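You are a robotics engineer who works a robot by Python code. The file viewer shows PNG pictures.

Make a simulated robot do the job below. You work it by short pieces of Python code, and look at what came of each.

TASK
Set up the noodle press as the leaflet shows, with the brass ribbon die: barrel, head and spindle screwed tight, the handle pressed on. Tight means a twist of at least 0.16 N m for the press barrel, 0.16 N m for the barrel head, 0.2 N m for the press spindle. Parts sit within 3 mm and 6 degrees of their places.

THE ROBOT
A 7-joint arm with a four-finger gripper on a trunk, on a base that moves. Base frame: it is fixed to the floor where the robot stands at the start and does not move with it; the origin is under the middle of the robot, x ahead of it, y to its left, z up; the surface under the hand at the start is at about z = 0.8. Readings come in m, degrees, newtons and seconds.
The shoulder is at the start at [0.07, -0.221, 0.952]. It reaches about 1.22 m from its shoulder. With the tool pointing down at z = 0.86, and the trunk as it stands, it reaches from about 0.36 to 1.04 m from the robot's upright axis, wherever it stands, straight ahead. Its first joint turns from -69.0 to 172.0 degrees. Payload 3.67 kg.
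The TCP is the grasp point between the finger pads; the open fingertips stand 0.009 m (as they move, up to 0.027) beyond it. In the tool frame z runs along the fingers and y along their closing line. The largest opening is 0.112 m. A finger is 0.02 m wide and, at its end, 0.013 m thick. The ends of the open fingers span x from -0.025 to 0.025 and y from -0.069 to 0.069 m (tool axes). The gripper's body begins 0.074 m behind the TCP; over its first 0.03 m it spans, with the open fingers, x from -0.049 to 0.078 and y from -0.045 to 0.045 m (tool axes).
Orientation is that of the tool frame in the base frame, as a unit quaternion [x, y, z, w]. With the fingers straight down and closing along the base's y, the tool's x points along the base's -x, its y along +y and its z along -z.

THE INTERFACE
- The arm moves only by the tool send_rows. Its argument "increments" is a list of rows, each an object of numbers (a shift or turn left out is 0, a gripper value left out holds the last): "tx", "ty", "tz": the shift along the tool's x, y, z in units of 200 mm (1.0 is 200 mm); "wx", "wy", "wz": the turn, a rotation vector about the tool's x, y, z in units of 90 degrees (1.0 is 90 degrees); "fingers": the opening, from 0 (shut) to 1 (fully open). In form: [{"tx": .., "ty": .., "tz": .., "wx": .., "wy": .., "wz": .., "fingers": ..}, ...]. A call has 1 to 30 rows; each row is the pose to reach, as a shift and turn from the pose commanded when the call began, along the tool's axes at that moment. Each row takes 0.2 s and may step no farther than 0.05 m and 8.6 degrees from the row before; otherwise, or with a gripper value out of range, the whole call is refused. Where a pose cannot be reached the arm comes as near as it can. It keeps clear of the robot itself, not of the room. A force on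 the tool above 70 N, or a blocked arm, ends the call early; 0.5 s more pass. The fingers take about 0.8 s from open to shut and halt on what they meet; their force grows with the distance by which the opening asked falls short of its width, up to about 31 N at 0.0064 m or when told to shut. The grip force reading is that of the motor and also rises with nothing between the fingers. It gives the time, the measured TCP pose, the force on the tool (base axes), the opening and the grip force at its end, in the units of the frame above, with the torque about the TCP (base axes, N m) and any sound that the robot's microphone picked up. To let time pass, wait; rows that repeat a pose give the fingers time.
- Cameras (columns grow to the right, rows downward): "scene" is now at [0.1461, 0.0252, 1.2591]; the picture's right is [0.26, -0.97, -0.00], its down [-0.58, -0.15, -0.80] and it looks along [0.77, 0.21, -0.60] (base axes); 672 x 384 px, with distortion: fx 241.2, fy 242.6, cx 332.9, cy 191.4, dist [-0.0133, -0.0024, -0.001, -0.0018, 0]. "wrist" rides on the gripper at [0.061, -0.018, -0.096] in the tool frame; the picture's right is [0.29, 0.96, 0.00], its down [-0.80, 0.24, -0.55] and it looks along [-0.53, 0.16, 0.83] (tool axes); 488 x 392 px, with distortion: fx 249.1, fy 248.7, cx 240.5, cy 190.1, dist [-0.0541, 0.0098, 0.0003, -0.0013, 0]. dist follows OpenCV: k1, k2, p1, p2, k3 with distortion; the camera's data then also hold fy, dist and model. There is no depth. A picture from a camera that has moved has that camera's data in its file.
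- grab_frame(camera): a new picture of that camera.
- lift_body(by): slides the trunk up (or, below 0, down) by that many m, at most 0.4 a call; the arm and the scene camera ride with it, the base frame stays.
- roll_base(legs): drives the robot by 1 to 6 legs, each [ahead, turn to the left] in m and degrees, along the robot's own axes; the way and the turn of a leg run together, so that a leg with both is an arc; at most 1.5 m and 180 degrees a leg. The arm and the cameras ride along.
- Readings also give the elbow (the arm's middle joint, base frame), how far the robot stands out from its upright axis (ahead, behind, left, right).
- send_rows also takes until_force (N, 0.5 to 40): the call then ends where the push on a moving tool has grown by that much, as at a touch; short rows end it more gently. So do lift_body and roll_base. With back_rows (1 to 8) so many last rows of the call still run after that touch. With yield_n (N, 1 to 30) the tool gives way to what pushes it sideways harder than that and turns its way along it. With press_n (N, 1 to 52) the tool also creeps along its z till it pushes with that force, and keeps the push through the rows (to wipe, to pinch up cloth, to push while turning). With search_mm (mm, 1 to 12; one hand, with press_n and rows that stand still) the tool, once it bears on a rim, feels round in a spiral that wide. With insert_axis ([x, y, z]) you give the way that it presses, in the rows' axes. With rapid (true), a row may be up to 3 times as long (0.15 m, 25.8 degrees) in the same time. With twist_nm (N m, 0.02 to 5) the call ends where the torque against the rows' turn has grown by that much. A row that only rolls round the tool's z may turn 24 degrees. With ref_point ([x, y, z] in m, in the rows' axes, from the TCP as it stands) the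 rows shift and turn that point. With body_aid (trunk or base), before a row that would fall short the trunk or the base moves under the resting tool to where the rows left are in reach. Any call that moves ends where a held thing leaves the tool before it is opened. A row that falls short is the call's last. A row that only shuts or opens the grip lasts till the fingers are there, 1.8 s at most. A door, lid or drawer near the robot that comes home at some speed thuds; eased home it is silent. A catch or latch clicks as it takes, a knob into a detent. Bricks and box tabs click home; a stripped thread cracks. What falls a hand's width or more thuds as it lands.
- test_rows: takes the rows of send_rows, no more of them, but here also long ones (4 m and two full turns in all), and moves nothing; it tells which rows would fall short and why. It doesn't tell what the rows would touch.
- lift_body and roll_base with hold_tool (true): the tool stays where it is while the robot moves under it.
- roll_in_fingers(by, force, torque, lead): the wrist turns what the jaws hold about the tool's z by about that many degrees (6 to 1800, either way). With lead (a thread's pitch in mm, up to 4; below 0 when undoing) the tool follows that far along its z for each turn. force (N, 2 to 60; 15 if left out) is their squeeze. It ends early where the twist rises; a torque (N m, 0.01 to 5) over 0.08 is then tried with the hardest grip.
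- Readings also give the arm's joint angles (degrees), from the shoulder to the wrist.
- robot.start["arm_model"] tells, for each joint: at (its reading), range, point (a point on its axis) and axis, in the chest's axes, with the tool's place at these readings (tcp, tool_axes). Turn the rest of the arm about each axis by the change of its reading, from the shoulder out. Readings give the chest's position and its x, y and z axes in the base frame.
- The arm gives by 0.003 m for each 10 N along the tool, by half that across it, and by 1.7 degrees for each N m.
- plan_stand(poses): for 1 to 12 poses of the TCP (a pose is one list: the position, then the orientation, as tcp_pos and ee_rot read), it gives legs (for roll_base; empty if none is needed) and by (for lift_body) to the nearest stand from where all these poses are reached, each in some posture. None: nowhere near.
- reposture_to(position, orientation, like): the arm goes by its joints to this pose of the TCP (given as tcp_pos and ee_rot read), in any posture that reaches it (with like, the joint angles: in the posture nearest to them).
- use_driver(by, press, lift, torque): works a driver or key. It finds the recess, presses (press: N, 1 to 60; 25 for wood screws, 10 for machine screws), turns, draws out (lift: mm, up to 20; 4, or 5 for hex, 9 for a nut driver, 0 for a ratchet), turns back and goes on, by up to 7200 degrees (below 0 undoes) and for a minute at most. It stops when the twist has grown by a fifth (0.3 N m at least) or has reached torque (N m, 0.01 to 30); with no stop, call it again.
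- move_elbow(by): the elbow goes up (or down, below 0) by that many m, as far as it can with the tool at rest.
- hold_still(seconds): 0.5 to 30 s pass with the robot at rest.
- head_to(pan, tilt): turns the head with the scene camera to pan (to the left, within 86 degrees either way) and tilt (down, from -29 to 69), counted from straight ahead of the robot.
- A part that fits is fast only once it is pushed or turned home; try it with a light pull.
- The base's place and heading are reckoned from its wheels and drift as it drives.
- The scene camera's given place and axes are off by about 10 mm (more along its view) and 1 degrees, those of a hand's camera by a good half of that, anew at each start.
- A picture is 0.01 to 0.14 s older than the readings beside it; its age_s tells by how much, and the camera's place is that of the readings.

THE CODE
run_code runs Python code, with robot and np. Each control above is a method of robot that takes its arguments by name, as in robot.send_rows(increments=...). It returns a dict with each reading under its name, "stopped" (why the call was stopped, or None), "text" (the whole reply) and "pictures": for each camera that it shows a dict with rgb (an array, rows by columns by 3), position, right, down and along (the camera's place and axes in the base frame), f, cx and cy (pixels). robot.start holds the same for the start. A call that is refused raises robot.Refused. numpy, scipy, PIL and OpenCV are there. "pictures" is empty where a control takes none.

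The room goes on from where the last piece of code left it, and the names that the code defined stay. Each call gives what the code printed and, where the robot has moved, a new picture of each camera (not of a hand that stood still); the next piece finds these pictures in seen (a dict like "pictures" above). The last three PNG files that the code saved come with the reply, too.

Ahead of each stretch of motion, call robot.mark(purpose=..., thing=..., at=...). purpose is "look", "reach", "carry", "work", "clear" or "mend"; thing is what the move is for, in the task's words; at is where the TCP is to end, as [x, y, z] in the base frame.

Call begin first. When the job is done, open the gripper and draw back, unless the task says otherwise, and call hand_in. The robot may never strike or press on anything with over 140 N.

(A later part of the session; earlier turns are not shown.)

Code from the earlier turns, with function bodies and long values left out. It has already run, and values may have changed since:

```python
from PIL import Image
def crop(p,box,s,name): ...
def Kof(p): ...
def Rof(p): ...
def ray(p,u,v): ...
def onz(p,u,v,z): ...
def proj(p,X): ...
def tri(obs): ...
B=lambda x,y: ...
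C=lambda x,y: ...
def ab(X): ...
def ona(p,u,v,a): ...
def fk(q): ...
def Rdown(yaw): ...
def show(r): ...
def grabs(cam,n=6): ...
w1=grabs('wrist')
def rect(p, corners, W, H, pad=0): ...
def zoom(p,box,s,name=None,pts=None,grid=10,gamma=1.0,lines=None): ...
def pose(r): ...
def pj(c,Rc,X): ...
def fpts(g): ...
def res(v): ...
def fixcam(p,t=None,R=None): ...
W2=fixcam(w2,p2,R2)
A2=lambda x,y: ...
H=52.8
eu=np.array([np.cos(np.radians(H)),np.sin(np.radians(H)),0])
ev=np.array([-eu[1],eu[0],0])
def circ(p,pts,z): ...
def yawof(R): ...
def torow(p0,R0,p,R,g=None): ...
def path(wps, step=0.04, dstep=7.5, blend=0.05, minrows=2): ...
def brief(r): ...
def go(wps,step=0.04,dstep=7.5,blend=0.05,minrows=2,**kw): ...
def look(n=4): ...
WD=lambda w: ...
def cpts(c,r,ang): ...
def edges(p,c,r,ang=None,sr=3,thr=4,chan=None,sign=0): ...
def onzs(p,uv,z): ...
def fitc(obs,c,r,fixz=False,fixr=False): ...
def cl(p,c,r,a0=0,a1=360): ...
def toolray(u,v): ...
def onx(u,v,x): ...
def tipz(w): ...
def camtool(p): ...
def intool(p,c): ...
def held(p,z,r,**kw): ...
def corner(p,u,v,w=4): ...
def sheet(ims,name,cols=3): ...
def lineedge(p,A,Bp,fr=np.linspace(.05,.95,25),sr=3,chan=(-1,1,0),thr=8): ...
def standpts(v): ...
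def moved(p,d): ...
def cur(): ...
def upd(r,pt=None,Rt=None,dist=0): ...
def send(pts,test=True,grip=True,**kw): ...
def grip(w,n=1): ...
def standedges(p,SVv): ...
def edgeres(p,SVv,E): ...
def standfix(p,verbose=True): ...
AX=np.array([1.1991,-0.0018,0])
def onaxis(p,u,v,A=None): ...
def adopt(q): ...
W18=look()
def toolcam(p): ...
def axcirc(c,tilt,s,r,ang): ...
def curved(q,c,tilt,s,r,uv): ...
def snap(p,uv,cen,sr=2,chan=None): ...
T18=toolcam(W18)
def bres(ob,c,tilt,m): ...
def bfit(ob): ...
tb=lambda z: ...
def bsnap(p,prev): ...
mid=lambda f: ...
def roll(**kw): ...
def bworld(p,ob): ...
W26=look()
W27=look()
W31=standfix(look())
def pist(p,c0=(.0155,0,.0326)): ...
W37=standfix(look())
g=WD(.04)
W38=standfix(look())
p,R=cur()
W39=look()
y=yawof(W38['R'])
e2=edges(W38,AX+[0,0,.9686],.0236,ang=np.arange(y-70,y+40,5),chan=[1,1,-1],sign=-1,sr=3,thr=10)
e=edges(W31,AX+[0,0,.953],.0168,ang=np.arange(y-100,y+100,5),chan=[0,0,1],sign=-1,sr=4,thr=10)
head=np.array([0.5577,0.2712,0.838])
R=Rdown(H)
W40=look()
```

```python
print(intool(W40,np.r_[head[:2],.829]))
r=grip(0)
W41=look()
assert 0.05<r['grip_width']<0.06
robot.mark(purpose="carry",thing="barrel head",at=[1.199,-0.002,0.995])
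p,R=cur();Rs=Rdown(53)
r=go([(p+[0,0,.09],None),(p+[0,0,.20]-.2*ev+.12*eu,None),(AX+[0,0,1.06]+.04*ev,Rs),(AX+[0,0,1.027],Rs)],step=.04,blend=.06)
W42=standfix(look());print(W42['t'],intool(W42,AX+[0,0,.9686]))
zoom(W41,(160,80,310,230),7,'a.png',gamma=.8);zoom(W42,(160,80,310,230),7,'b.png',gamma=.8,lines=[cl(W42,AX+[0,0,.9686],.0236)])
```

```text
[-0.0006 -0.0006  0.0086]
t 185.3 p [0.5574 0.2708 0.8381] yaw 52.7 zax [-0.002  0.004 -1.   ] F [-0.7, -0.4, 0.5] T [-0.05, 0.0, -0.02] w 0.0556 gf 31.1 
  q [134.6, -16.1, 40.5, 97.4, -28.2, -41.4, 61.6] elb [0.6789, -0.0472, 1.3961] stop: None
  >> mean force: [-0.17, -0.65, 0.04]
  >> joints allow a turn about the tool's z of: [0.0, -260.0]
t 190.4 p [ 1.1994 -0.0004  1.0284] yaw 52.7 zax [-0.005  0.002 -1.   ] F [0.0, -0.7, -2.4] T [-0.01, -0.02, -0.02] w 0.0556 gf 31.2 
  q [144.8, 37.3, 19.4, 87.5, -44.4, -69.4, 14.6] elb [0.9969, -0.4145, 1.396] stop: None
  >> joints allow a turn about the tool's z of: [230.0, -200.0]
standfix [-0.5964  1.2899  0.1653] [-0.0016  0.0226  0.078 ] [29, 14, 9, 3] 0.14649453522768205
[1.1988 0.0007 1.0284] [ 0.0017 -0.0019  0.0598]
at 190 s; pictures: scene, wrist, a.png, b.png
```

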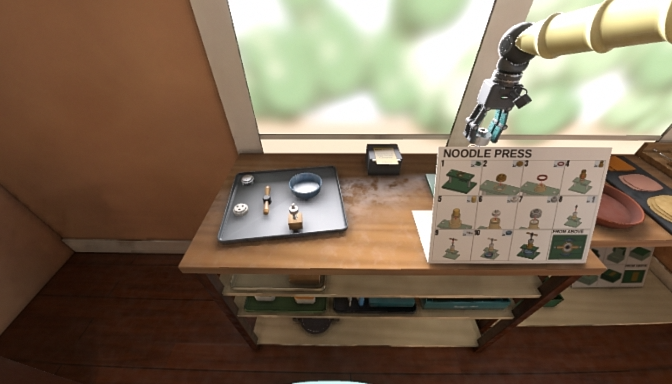

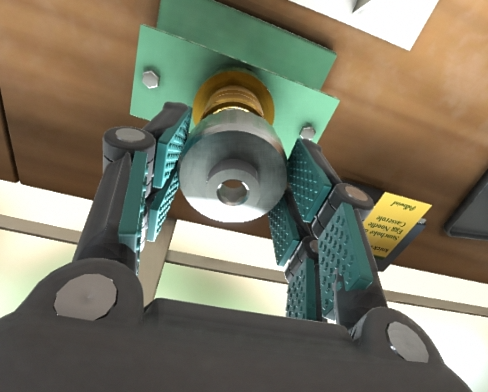

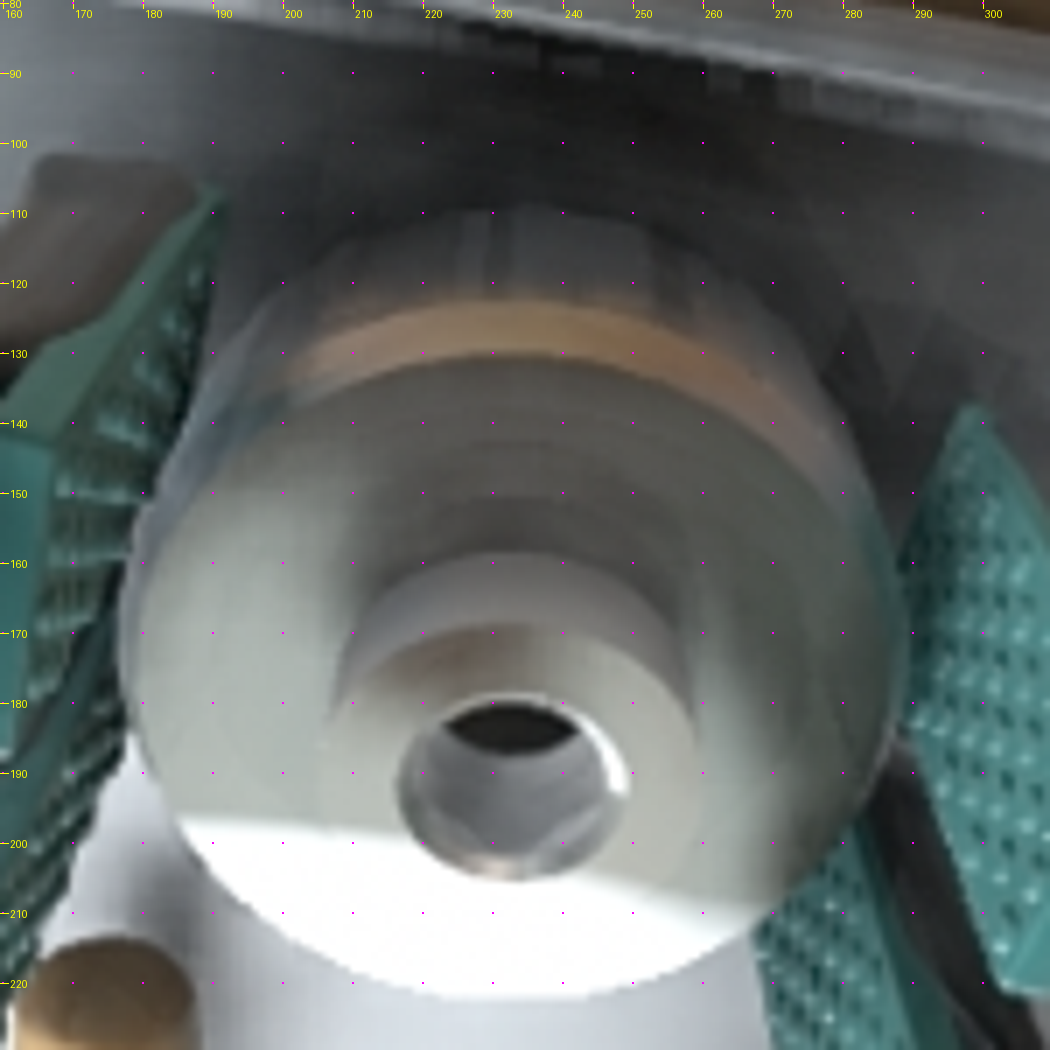

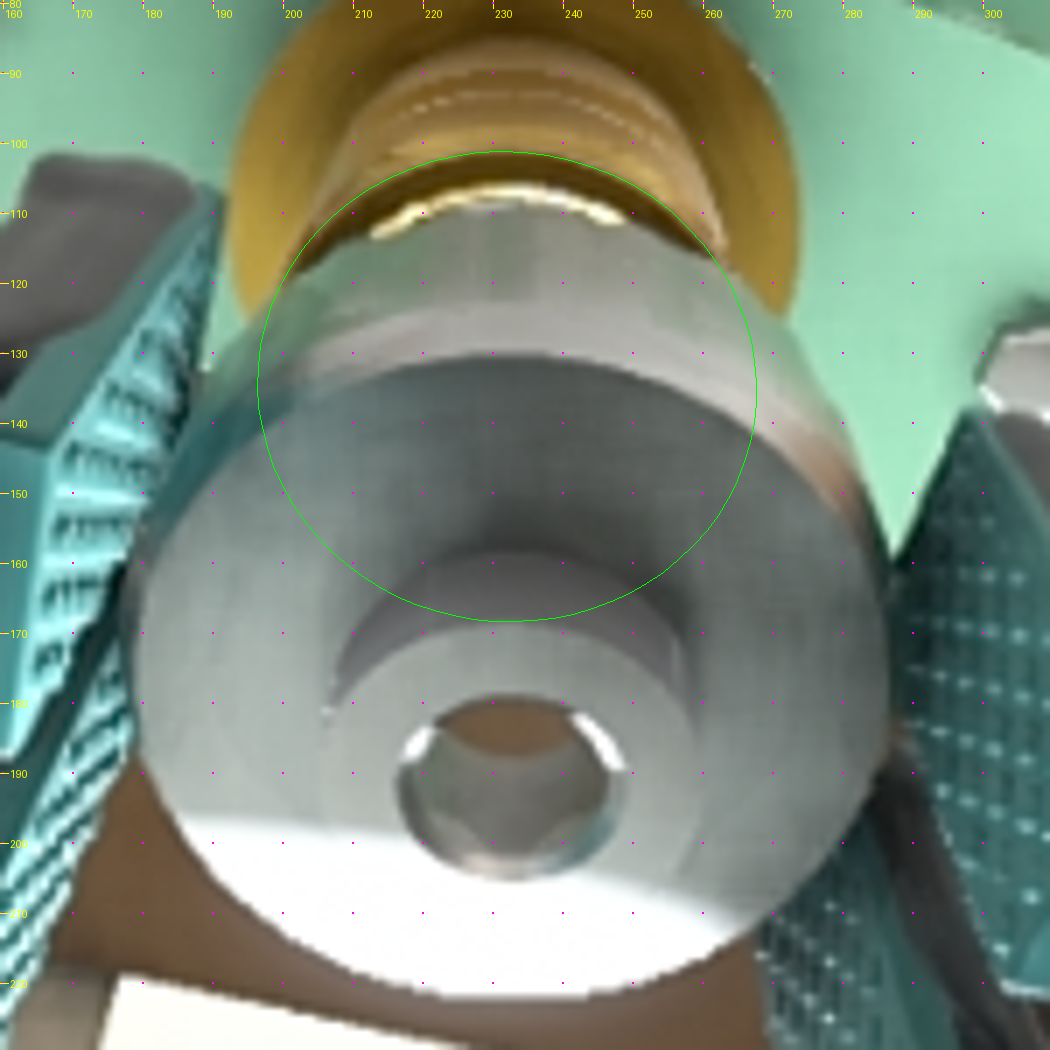

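```python
adopt(W42);R=Rdown(53);tg=AX-R.apply([-.0003,.0002,0])
r=go([(tg+[0,0,1.018],R),(tg+[0,0,.985],R)],step=.005,blend=.004,until_force=7)
W43=standfix(look());print(W43['t'],intool(W43,AX+[0,0,.9686]))
zoom(W43,(160,70,310,230),7,'a.png',gamma=.8,lines=[cl(W43,AX+[0,0,.9188],.034)])
```

```text
t 192.6 p [ 1.1989 -0.0033  0.999 ] yaw 53.2 zax [ 0.002 -0.004 -1.   ] F [-2.1, 1.7, -1.6] T [-0.04, -0.04, 0.02] w 0.0556 gf 31.2 
  q [143.6, 37.4, 18.2, 88.9, -45.1, -66.7, 14.5] elb [1.0063, -0.4089, 1.3896] stop: stopped in row 9: the force on the tool changed by as much as was asked; the commanded pose now lies on the row's line, as far along as the tool got
  >> joints allow a turn about the tool's z of: [230.0, -200.0]
  >> stopped in row 9: the force on the tool changed by as much as was asked; the commanded pose now lies on the row's line, as far along as the tool got
standfix [-0.1623  0.1404  0.4282] [-0.0153 -0.0005  0.4974] [30, 14, 8, 0] 0.11188703746471125
[ 1.1987 -0.0032  0.9994] [-0.0013  0.0005  0.0308]
at 193 s; pictures: scene, wrist, a.png
```

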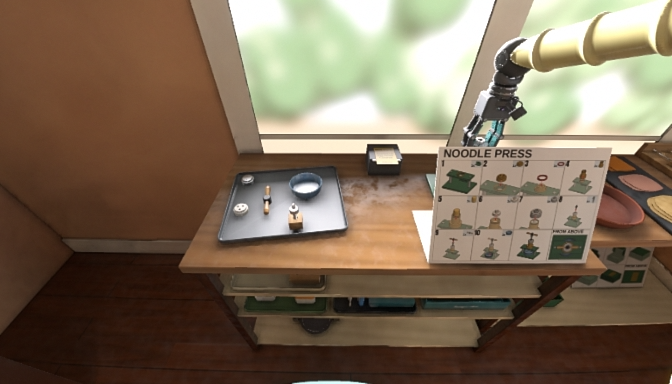

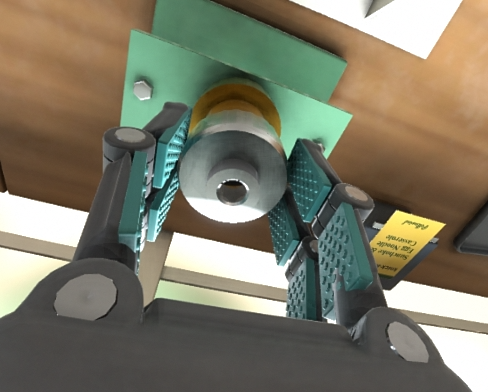

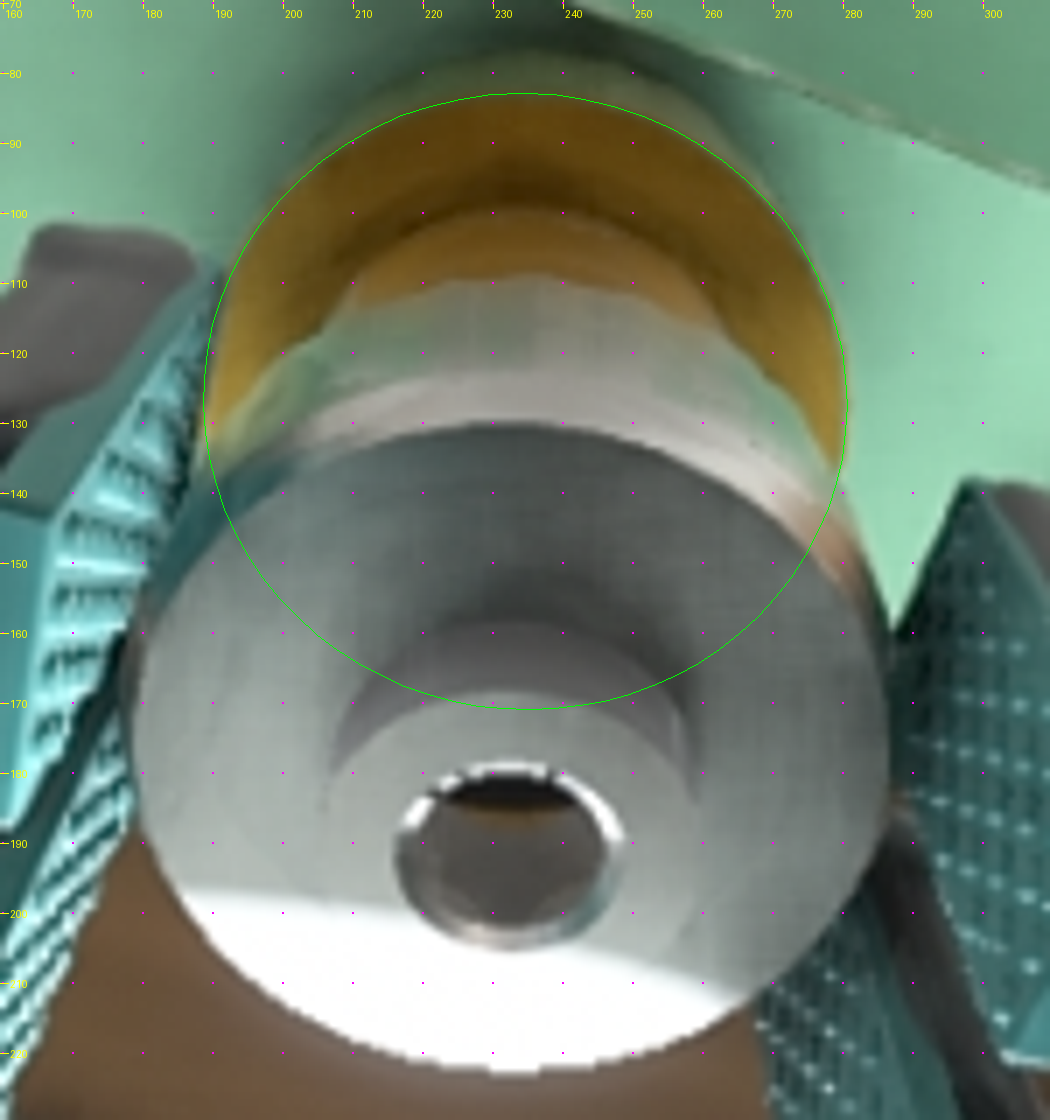

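```python
adopt(W43)
robot.mark(purpose="work",thing="barrel head",at=[1.199,-0.002,0.994])
r=roll(by=1500,force=15,torque=0.26,lead=2.0)
W44=standfix(look());print(W44['t'])
zoom(W44,(160,70,310,230),7,'a.png',gamma=.8,lines=[cl(W44,AX+[0,0,.9188],.034),cl(W44,AX+[0,0,.985],.0267)])
```

```text
t 253.5 p [ 1.199  -0.002   0.9995] yaw -83.2 zax [-0.008  0.012 -1.   ] F [-0.1, 0.1, 0.0] T [-0.01, -0.03, 0.02] w 0.07 gf 0.0 
  q [139.6, -3.3, -29.2, 88.9, 25.7, -58.2, 100.5] elb [0.7969, -0.1499, 1.4478] stop: the twist at the wrist rose to the torque asked for
  >> mean force: [0.38, -0.27, 0.1]
  >> fingers rolled: 1068.0
  >> strokes: 8
  >> stopped: the twist at the wrist rose to the torque asked for
standfix [-0.6269  1.2687 -1.1315] [0.0171 0.0156 0.0578] [14, 2, 6, 0] 0.1528483611408656
[ 1.1984 -0.0007  0.9984]
at 254 s; pictures: scene, wrist, a.png
```

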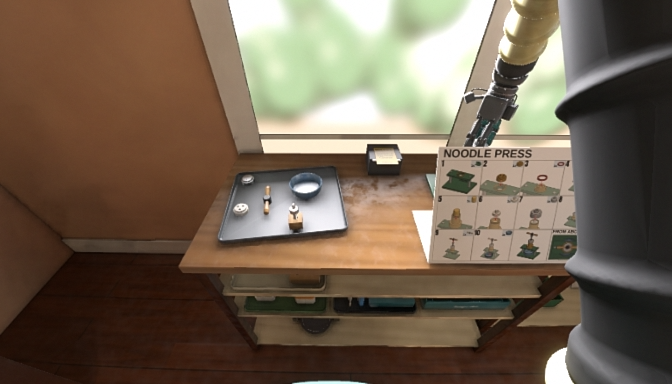

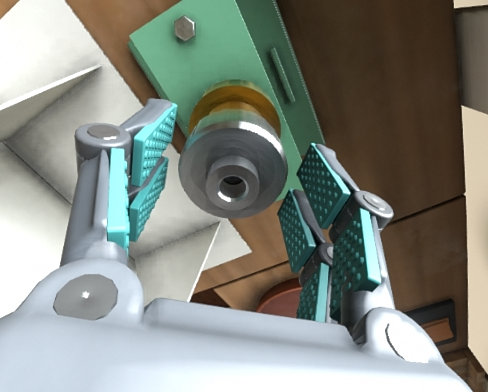

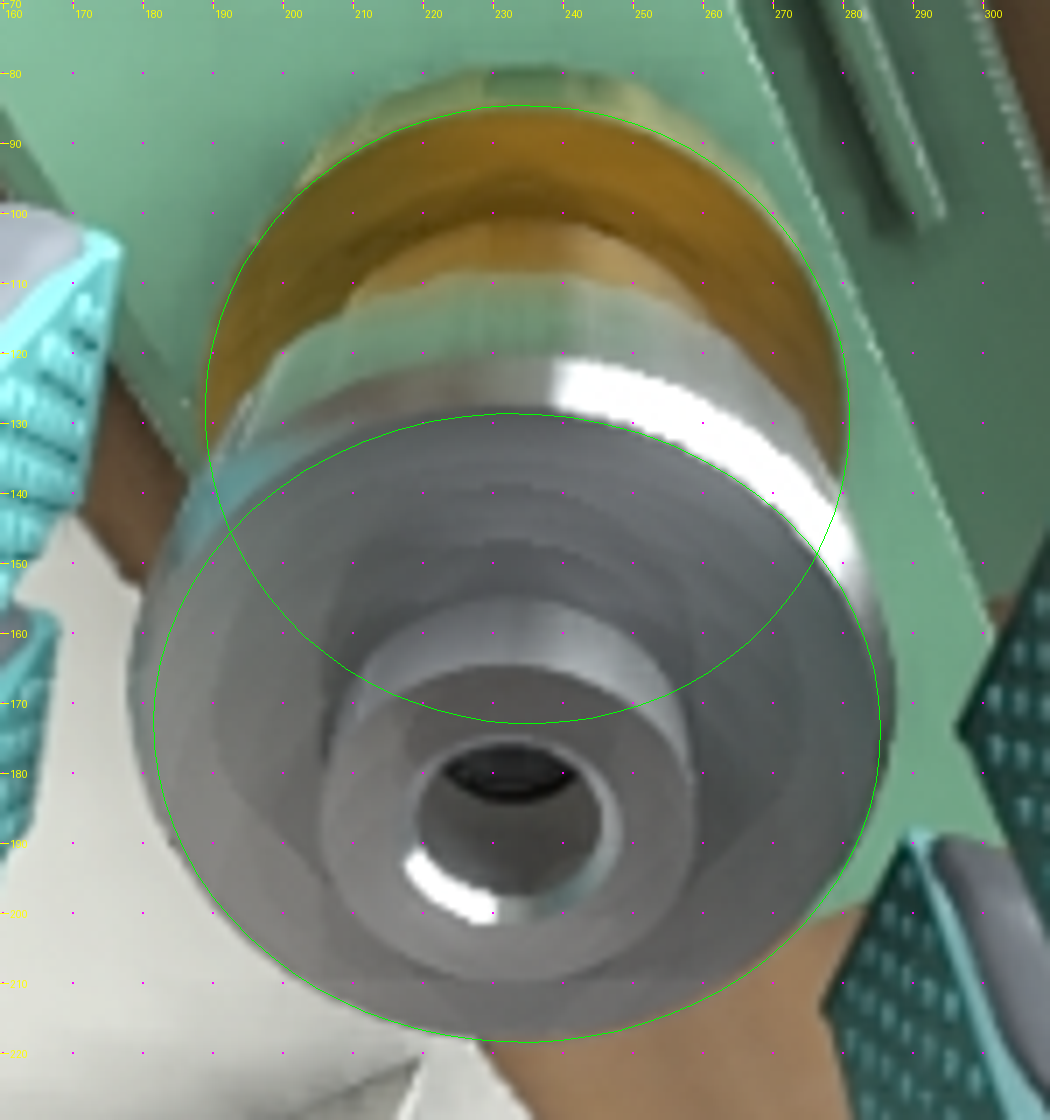

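```python
sp=np.array([.6632,.2068,0])
def spl(p): return [cl(p,sp+[0,0,z],rr) for z,rr in[(.8885,.004),(.870,.014),(.857,.014),(.833,.0065)]]
zoom(W18,(335,75,475,200),8,'a.png',lines=spl(W18))
zoom(W39,(0,60,110,175),9,'b.png',lines=spl(W39))
LL=rect(w1,[(520,190),(190,322),(166,163),(366,23)],1600,1150)
sheet([Image.fromarray(LL).crop(b).resize((450,510),Image.BICUBIC) for b in[(1260,460,1560,800),(50,805,350,1145),(430,805,730,1145),(830,805,1130,1145),(1220,805,1520,1145),(40,130,340,470)]],'c.png')
```

```text
at 254 s; pictures: a.png, b.png, c.png
```

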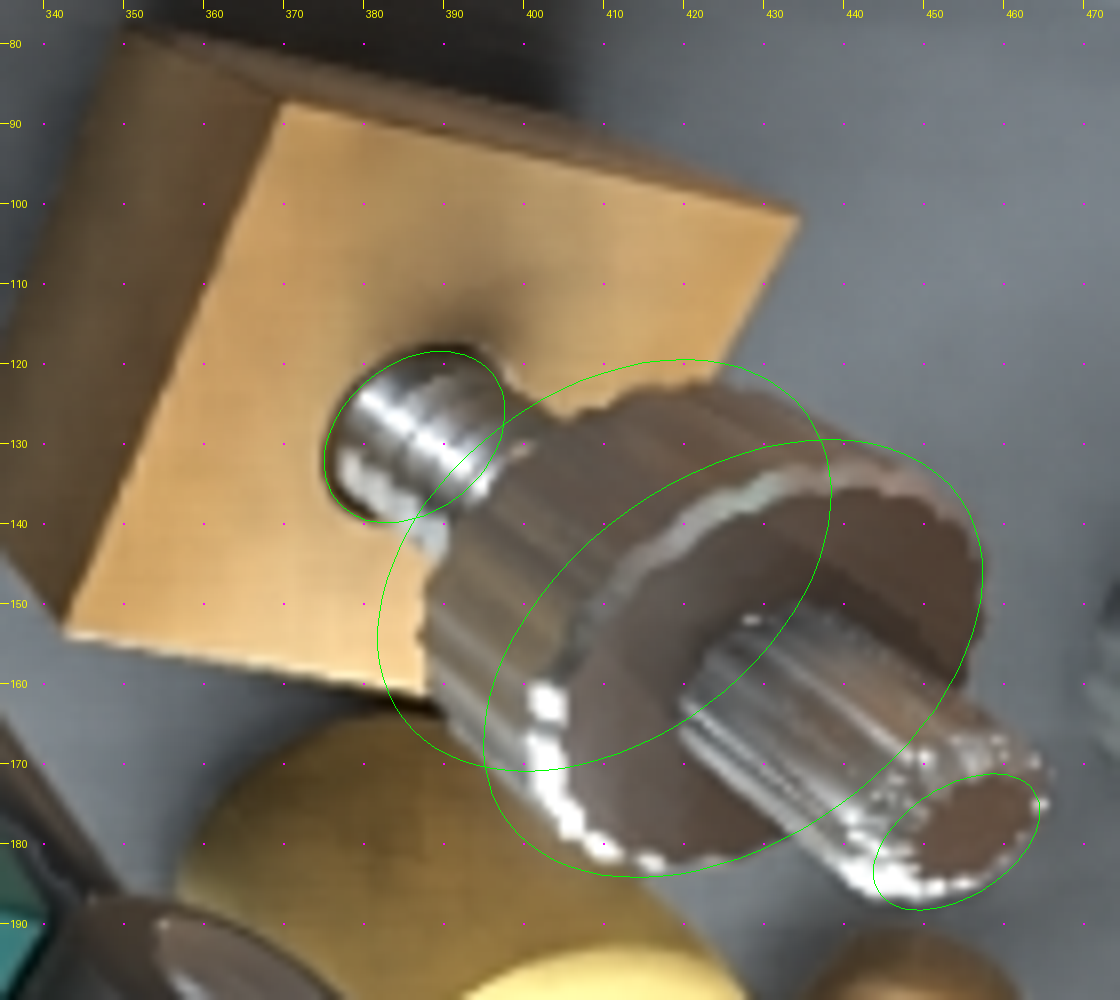

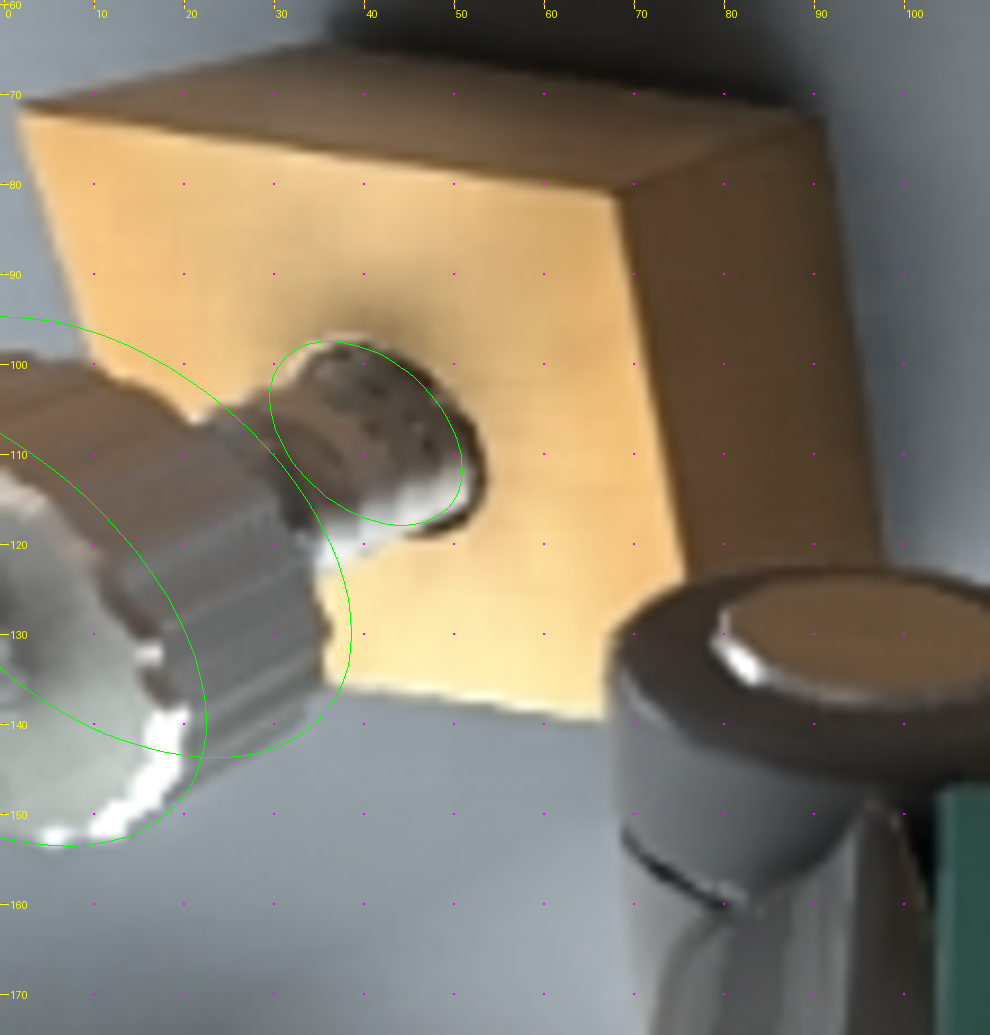

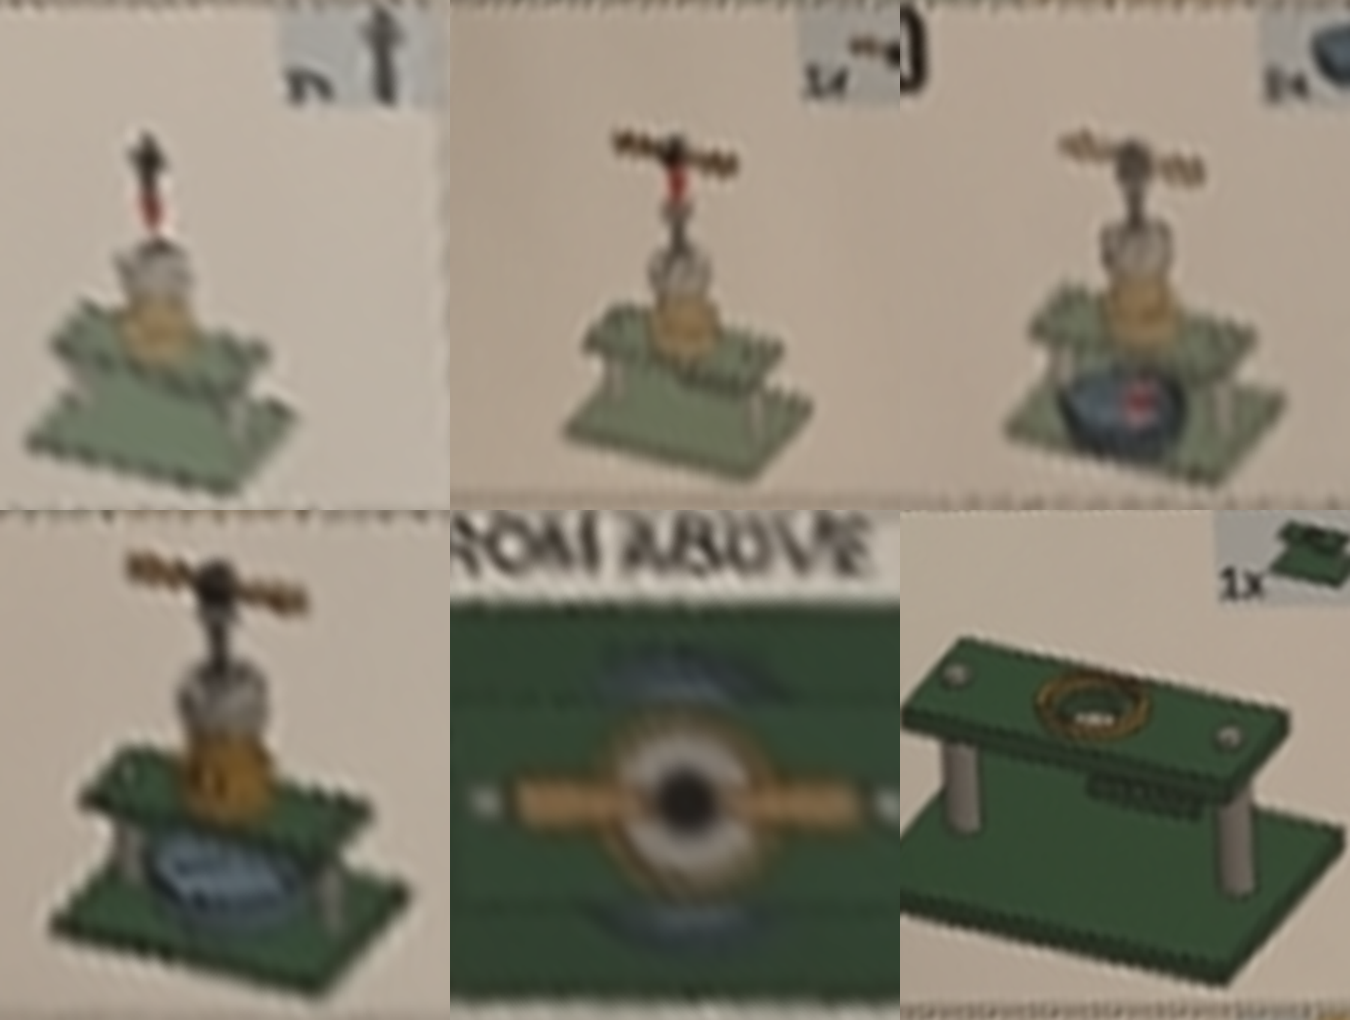

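```python
adopt(W44);p,R=cur()
robot.mark(purpose="reach",thing="press spindle",at=[0.663,0.207,0.88])
sp=np.array([.6632,.2066,0])
r=go([(p+[0,0,.055],R),(p+[0,0,.06]+.22*ev+.0*eu,Rdown(-25),WD(.06)),(sp+[0,0,1.0]-.06*ev+.03*eu,Rdown(42),WD(.045)),(sp+[0,0,.935],Rdown(H),WD(.045))],step=.045,dstep=8.3,blend=.05)
W45=look();zoom(W45,(180,80,290,190),9,'a.png',lines=[cl(W45,sp+[0,0,z],rr) for z,rr in[(.8885,.0035),(.872,.0125)]])
```

```text
t 258.0 p [0.6615 0.2039 0.9363] yaw 53.0 zax [ 0.004  0.002 -1.   ] F [-0.5, 0.2, 0.1] T [0.0, 0.02, -0.01] w 0.0446 gf 0.0 
  q [150.4, -13.1, 29.4, 106.6, -6.4, -41.6, 36.3] elb [0.651, -0.1454, 1.4949] stop: None
  >> joints allow a turn about the tool's z of: [0.0, -250.0]
at 258 s; pictures: scene, wrist, a.png
```

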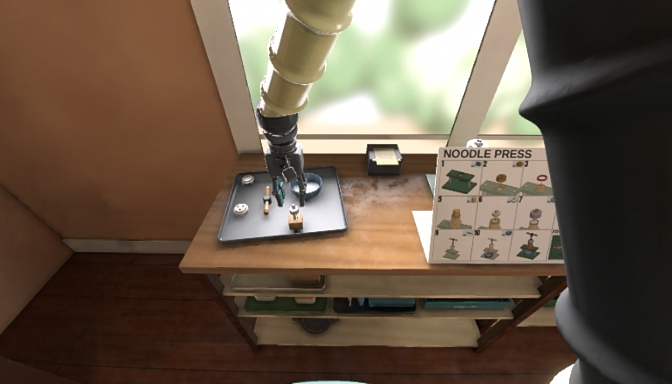

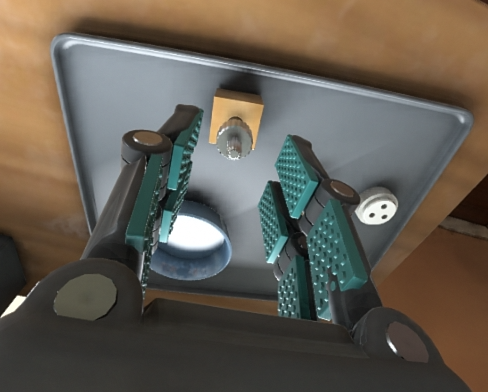

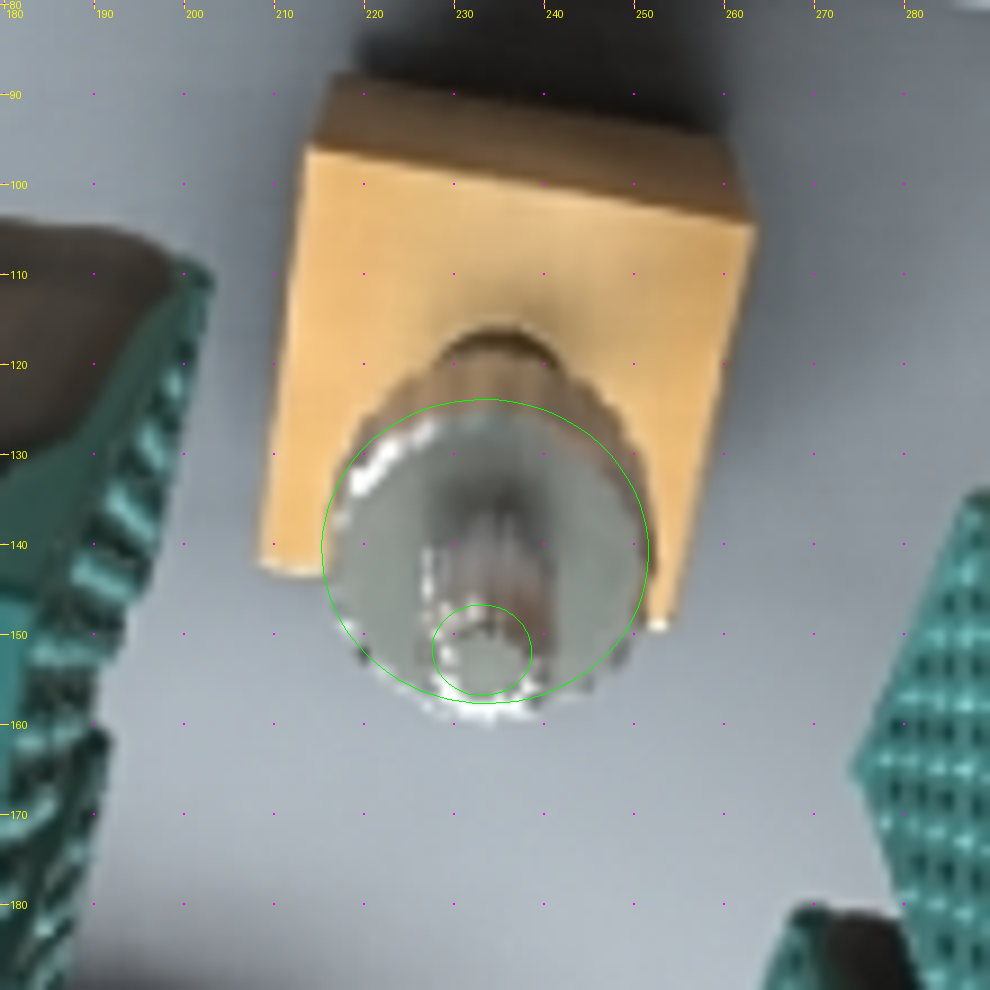

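```python
a=onz(W45,234,153.7,.8888);b=onz(W45,234,141.7,.872);print(a,b,tri([(W45,234,153.7),(W18,456.5,177.7),(W26,206.7,38.5)]))
sp=np.r_[(a[:2]+b[:2])/2,0];R=Rdown(H)
r=go([(sp+[0,0,.908],R),(sp+[0,0,.880],R,WD(.038))],step=.015,blend=.01)
W46=look();zoom(W46,(180,100,290,220),9,'a.png',lines=[cl(W46,sp+[0,0,z],rr) for z,rr in[(.8888,.0035),(.872,.0125)]])
```

```text
[0.6631 0.2079 0.8888] [0.6629 0.2069 0.872 ] (array([0.6628, 0.2061, 0.8895]), [0.0013, 0.0008, 0.0006])
t 260.3 p [0.6631 0.2072 0.8805] yaw 53.0 zax [-0.006 -0.001 -1.   ] F [0.6, -1.0, -0.6] T [-0.01, 0.01, -0.02] w 0.0378 gf 0.1 
  q [145.2, -14.0, 28.6, 106.7, -9.1, -36.9, 38.2] elb [0.6639, -0.1125, 1.4665] stop: None
  >> joints allow a turn about the tool's z of: [0.0, -250.0]
at 260 s; pictures: scene, wrist, a.png
```

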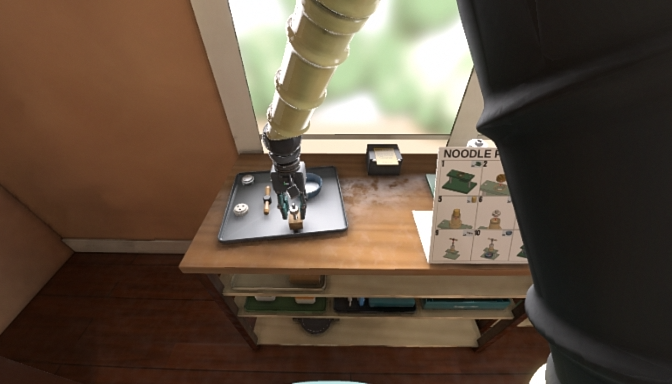

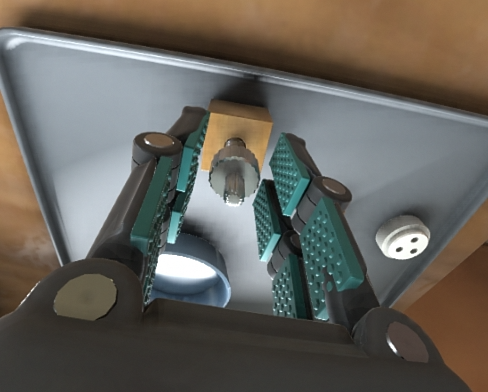

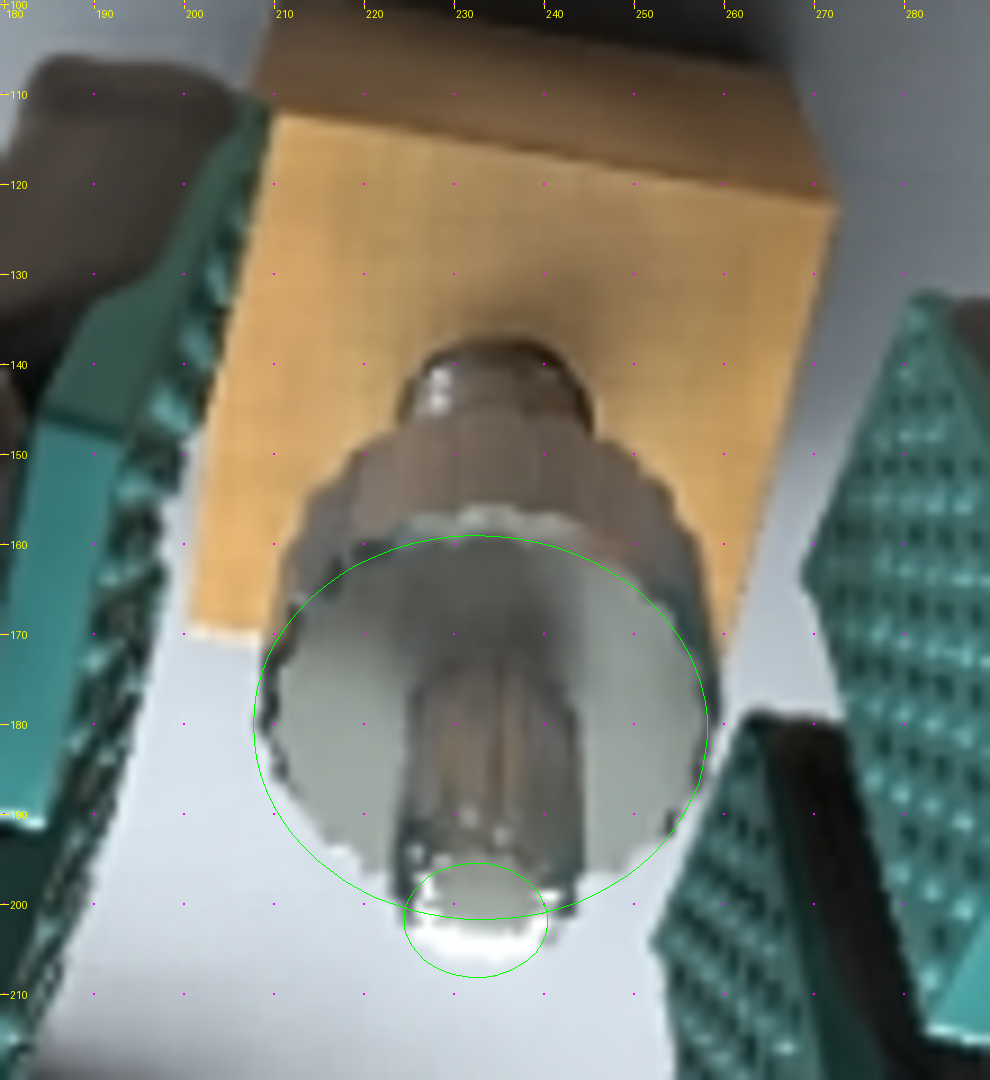

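```python
r=grip(0)
robot.mark(purpose="carry",thing="press spindle",at=[1.199,-0.002,1.06])
p,R=cur()
r=go([(p+[0,0,.05],R)],step=.012)
W47=look();zoom(W47,(180,80,290,220),8,'a.png')
sn=grabs('scene');zoom(sn,(265,165,325,240),14,'b.png',gamma=.8)
```

```text
t 260.8 p [0.6632 0.2073 0.881 ] yaw 53.0 zax [-0.006 -0.001 -1.   ] F [-0.1, -0.5, 0.7] T [0.01, 0.01, 0.0] w 0.0234 gf 30.9 
  q [145.2, -13.9, 28.6, 106.6, -9.1, -37.0, 38.2] elb [0.6668, -0.1116, 1.4638] stop: None
  >> mean force: [-0.32, -0.5, -0.05]
  >> joints allow a turn about the tool's z of: [0.0, -250.0]
t 262.5 p [0.6634 0.2051 0.9314] yaw 53.0 zax [-0.006 -0.001 -1.   ] F [0.2, -0.3, -0.9] T [-0.01, -0.02, 0.0] w 0.0234 gf 30.8 
  q [149.1, -12.0, 29.9, 106.2, -8.3, -41.6, 37.5] elb [0.6652, -0.1396, 1.4854] stop: None
  >> joints allow a turn about the tool's z of: [10.0, -250.0]
at 262 s; pictures: scene, wrist, a.png, b.png
```

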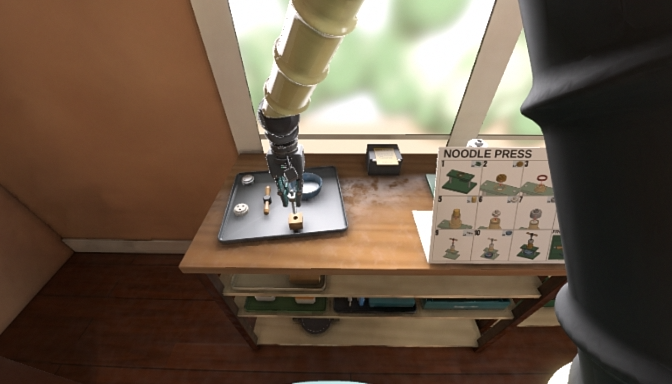

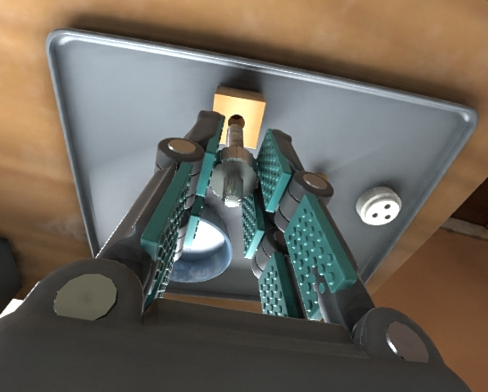

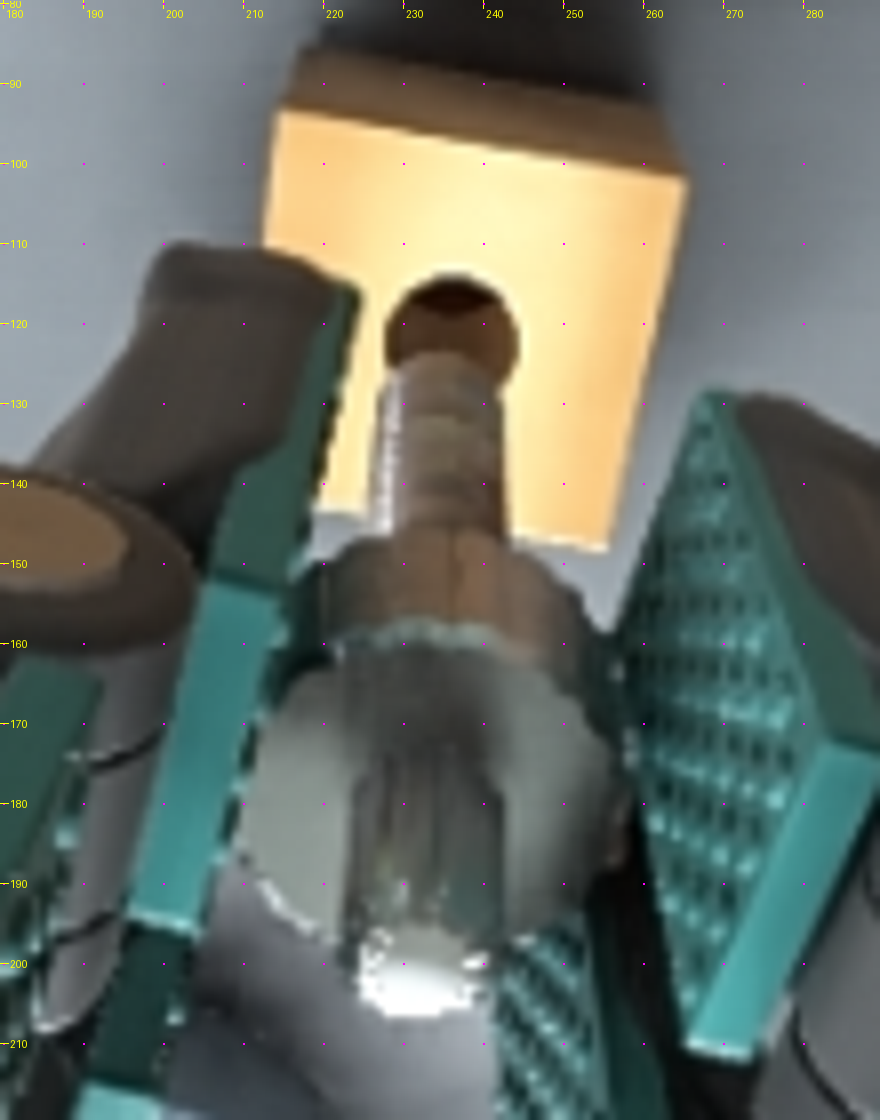

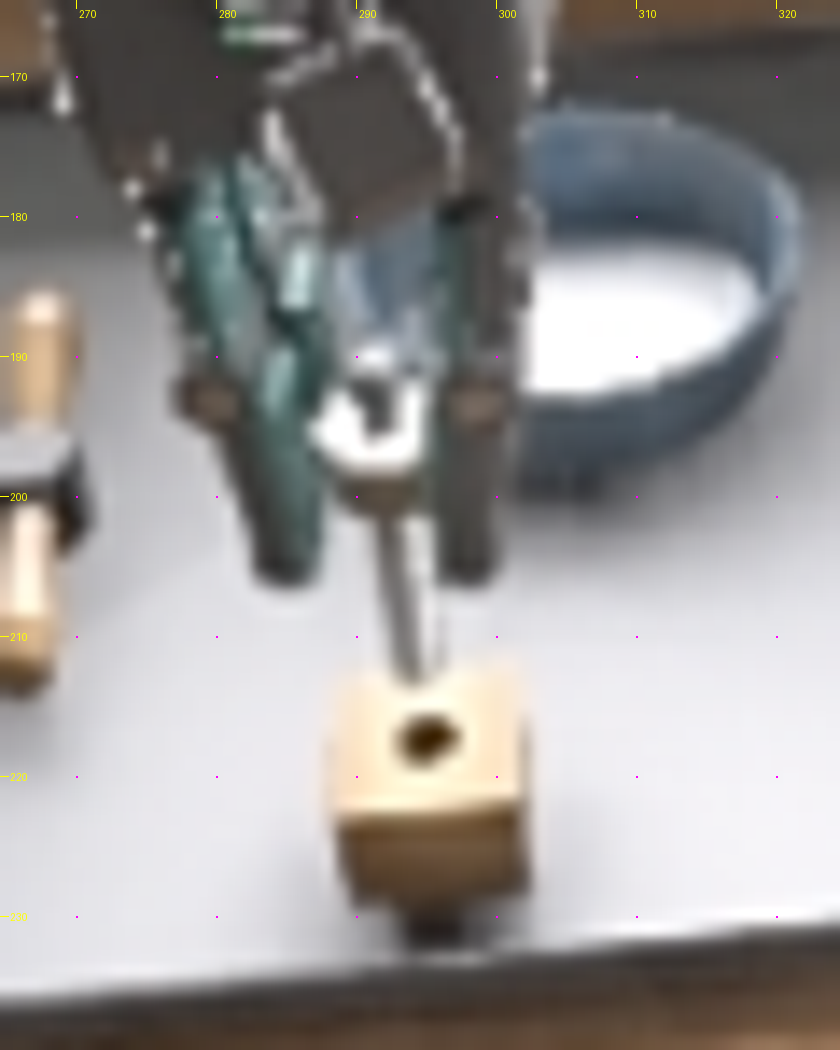

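```python
def onzt(u,v,z):
    o,d=toolray(u,v);return o+d*(z-o[2])/d[2]
for z in(.070,.074,.078):
    print(z,'near edge',onzt(234.5,123.5,z),'L',onzt(227,130,z),'R',onzt(242.3,130,z))
print('top',onzt(231.5,201,-.0085),'collar',onzt(233,180.3,.008))
print(proj(T18,[[0,0,z] for z in(-.0085,.008,.05,.076)]))
p,R=cur();Rs=Rdown(53)
r=go([(p+[0,0,.05],None),(p+[0,0,.15]-.14*ev+.1*eu,None),(AX+[0,0,1.125]+.05*ev,Rs),(AX+[0,0,1.095],Rs)],step=.04,blend=.06)
W48=standfix(look());print(W48['t'],intool(W48,AX+[0,0,.9945]))
zoom(W48,(190,70,280,220),8,'a.png',lines=[cl(W48,AX+[0,0,.9945],.0075),cl(W48,AX+[0,0,.9945],.0128)])
```

```text
0.07 near edge [ 0.0079 -0.0021  0.07  ] L [ 0.0019 -0.0058  0.07  ] R [0.0049 0.0044 0.07  ]
0.074 near edge [ 0.0065 -0.0017  0.074 ] L [ 0.0004 -0.0055  0.074 ] R [0.0035 0.0049 0.074 ]
0.078 near edge [ 0.0052 -0.0014  0.078 ] L [-0.0011 -0.0053  0.078 ] R [0.0021 0.0054 0.078 ]
top [ 0.0003 -0.0004 -0.0085] collar [ 0.0008 -0.0002  0.008 ]
[[232.2837 201.7252]
 [232.8762 181.7342]
 [233.9238 146.4923]
 [234.3682 131.5805]]
t 266.7 p [ 1.1979 -0.0012  1.0967] yaw 53.0 zax [ 0.001  0.003 -1.   ] F [0.1, 1.2, -0.6] T [-0.01, -0.02, -0.02] w 0.0234 gf 31.1 
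  q [150.8, 25.2, 5.4, 84.3, -26.6, -68.1, 2.4] elb [0.925, -0.3704, 1.4659] stop: None
  >> joints allow a turn about the tool's z of: [220.0, -190.0]
standfix [ 1.2309  1.5659 -1.5028] [-0.0068  0.0576  0.0815] [28, 14, 14, 10] 0.26777133211893117
[1.1993 0.0003 1.0949] [ 0.0018 -0.0012  0.1004]
at 267 s; pictures: scene, wrist, a.png
```

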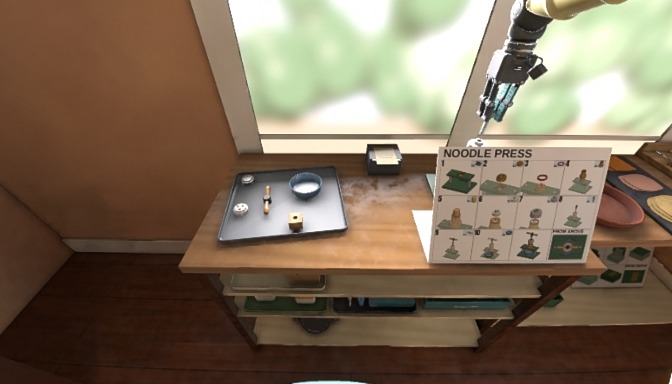

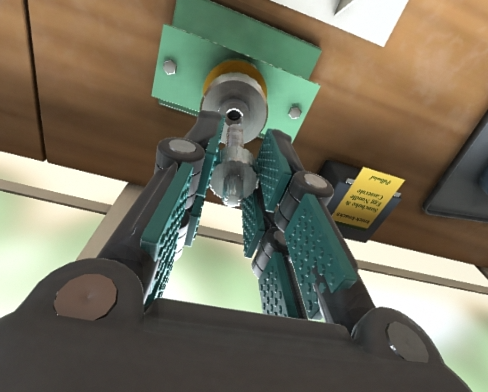

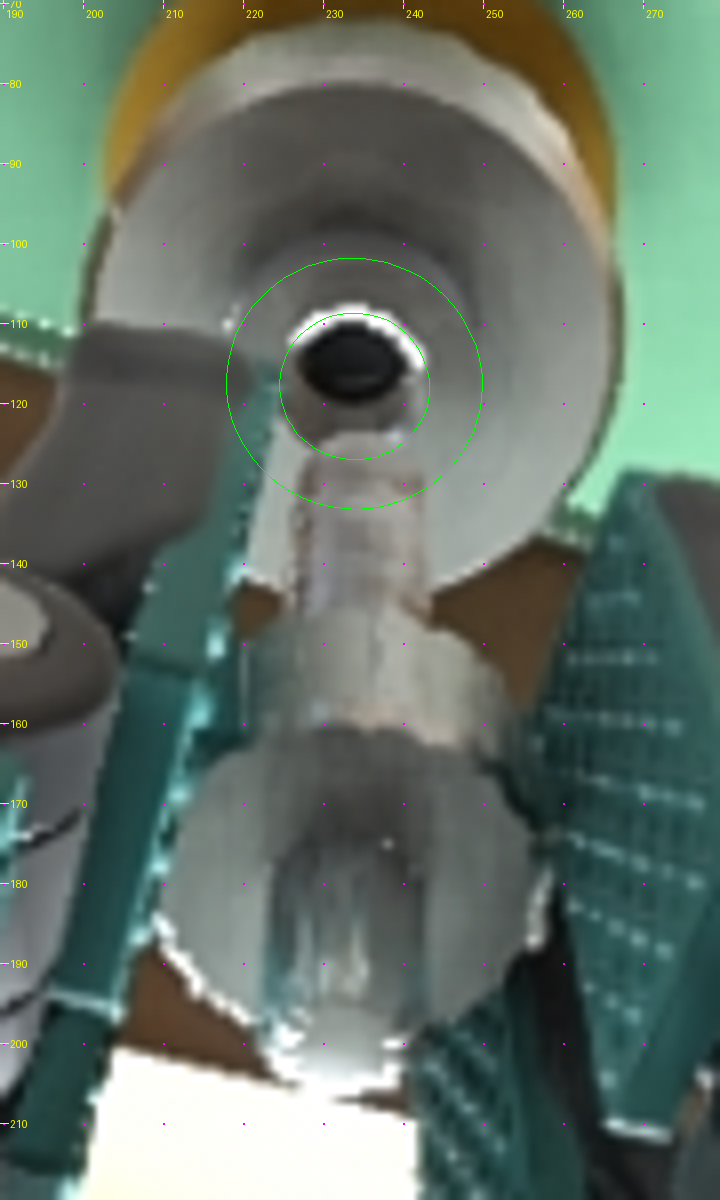

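```python
adopt(W48);print(onz(W48,233.7,116.7,.9945),onaxis(W48,233.7,116.7))
R=Rdown(53);tg=AX-R.apply([.0003,0,0])
r=go([(tg+[0,0,1.087],R),(tg+[0,0,1.076],R)],step=.007,blend=.004,until_force=3)
W49=standfix(look());print(W49['t'],intool(W49,AX+[0,0,.9945]))
zoom(W49,(205,90,265,160),14,'a.png',lines=[cl(W49,AX+[0,0,.9945],.0075),cl(W49,AX+[0,0,.9945],.0128)])
```

```text
[ 1.1988 -0.0029  0.9945] [ 1.1993 -0.0019  0.9911]
t 268.1 p [ 1.199  -0.004   1.0766] yaw 53.0 zax [ 0.001  0.003 -1.   ] F [-0.5, -0.4, -0.7] T [0.0, 0.0, -0.01] w 0.0234 gf 30.6 
  q [150.3, 26.0, 5.4, 85.7, -27.7, -66.4, 3.0] elb [0.9289, -0.3701, 1.4591] stop: None
  >> joints allow a turn about the tool's z of: [220.0, -190.0]
standfix [ 0.5935 -1.2577 -0.6179] [-0.0149  0.0455  0.2032] [28, 14, 14, 9] 0.1528048533411787
[ 1.1998 -0.0038  1.0756] [-0.0012  0.0017  0.0811]
at 268 s; pictures: scene, wrist, a.png
```

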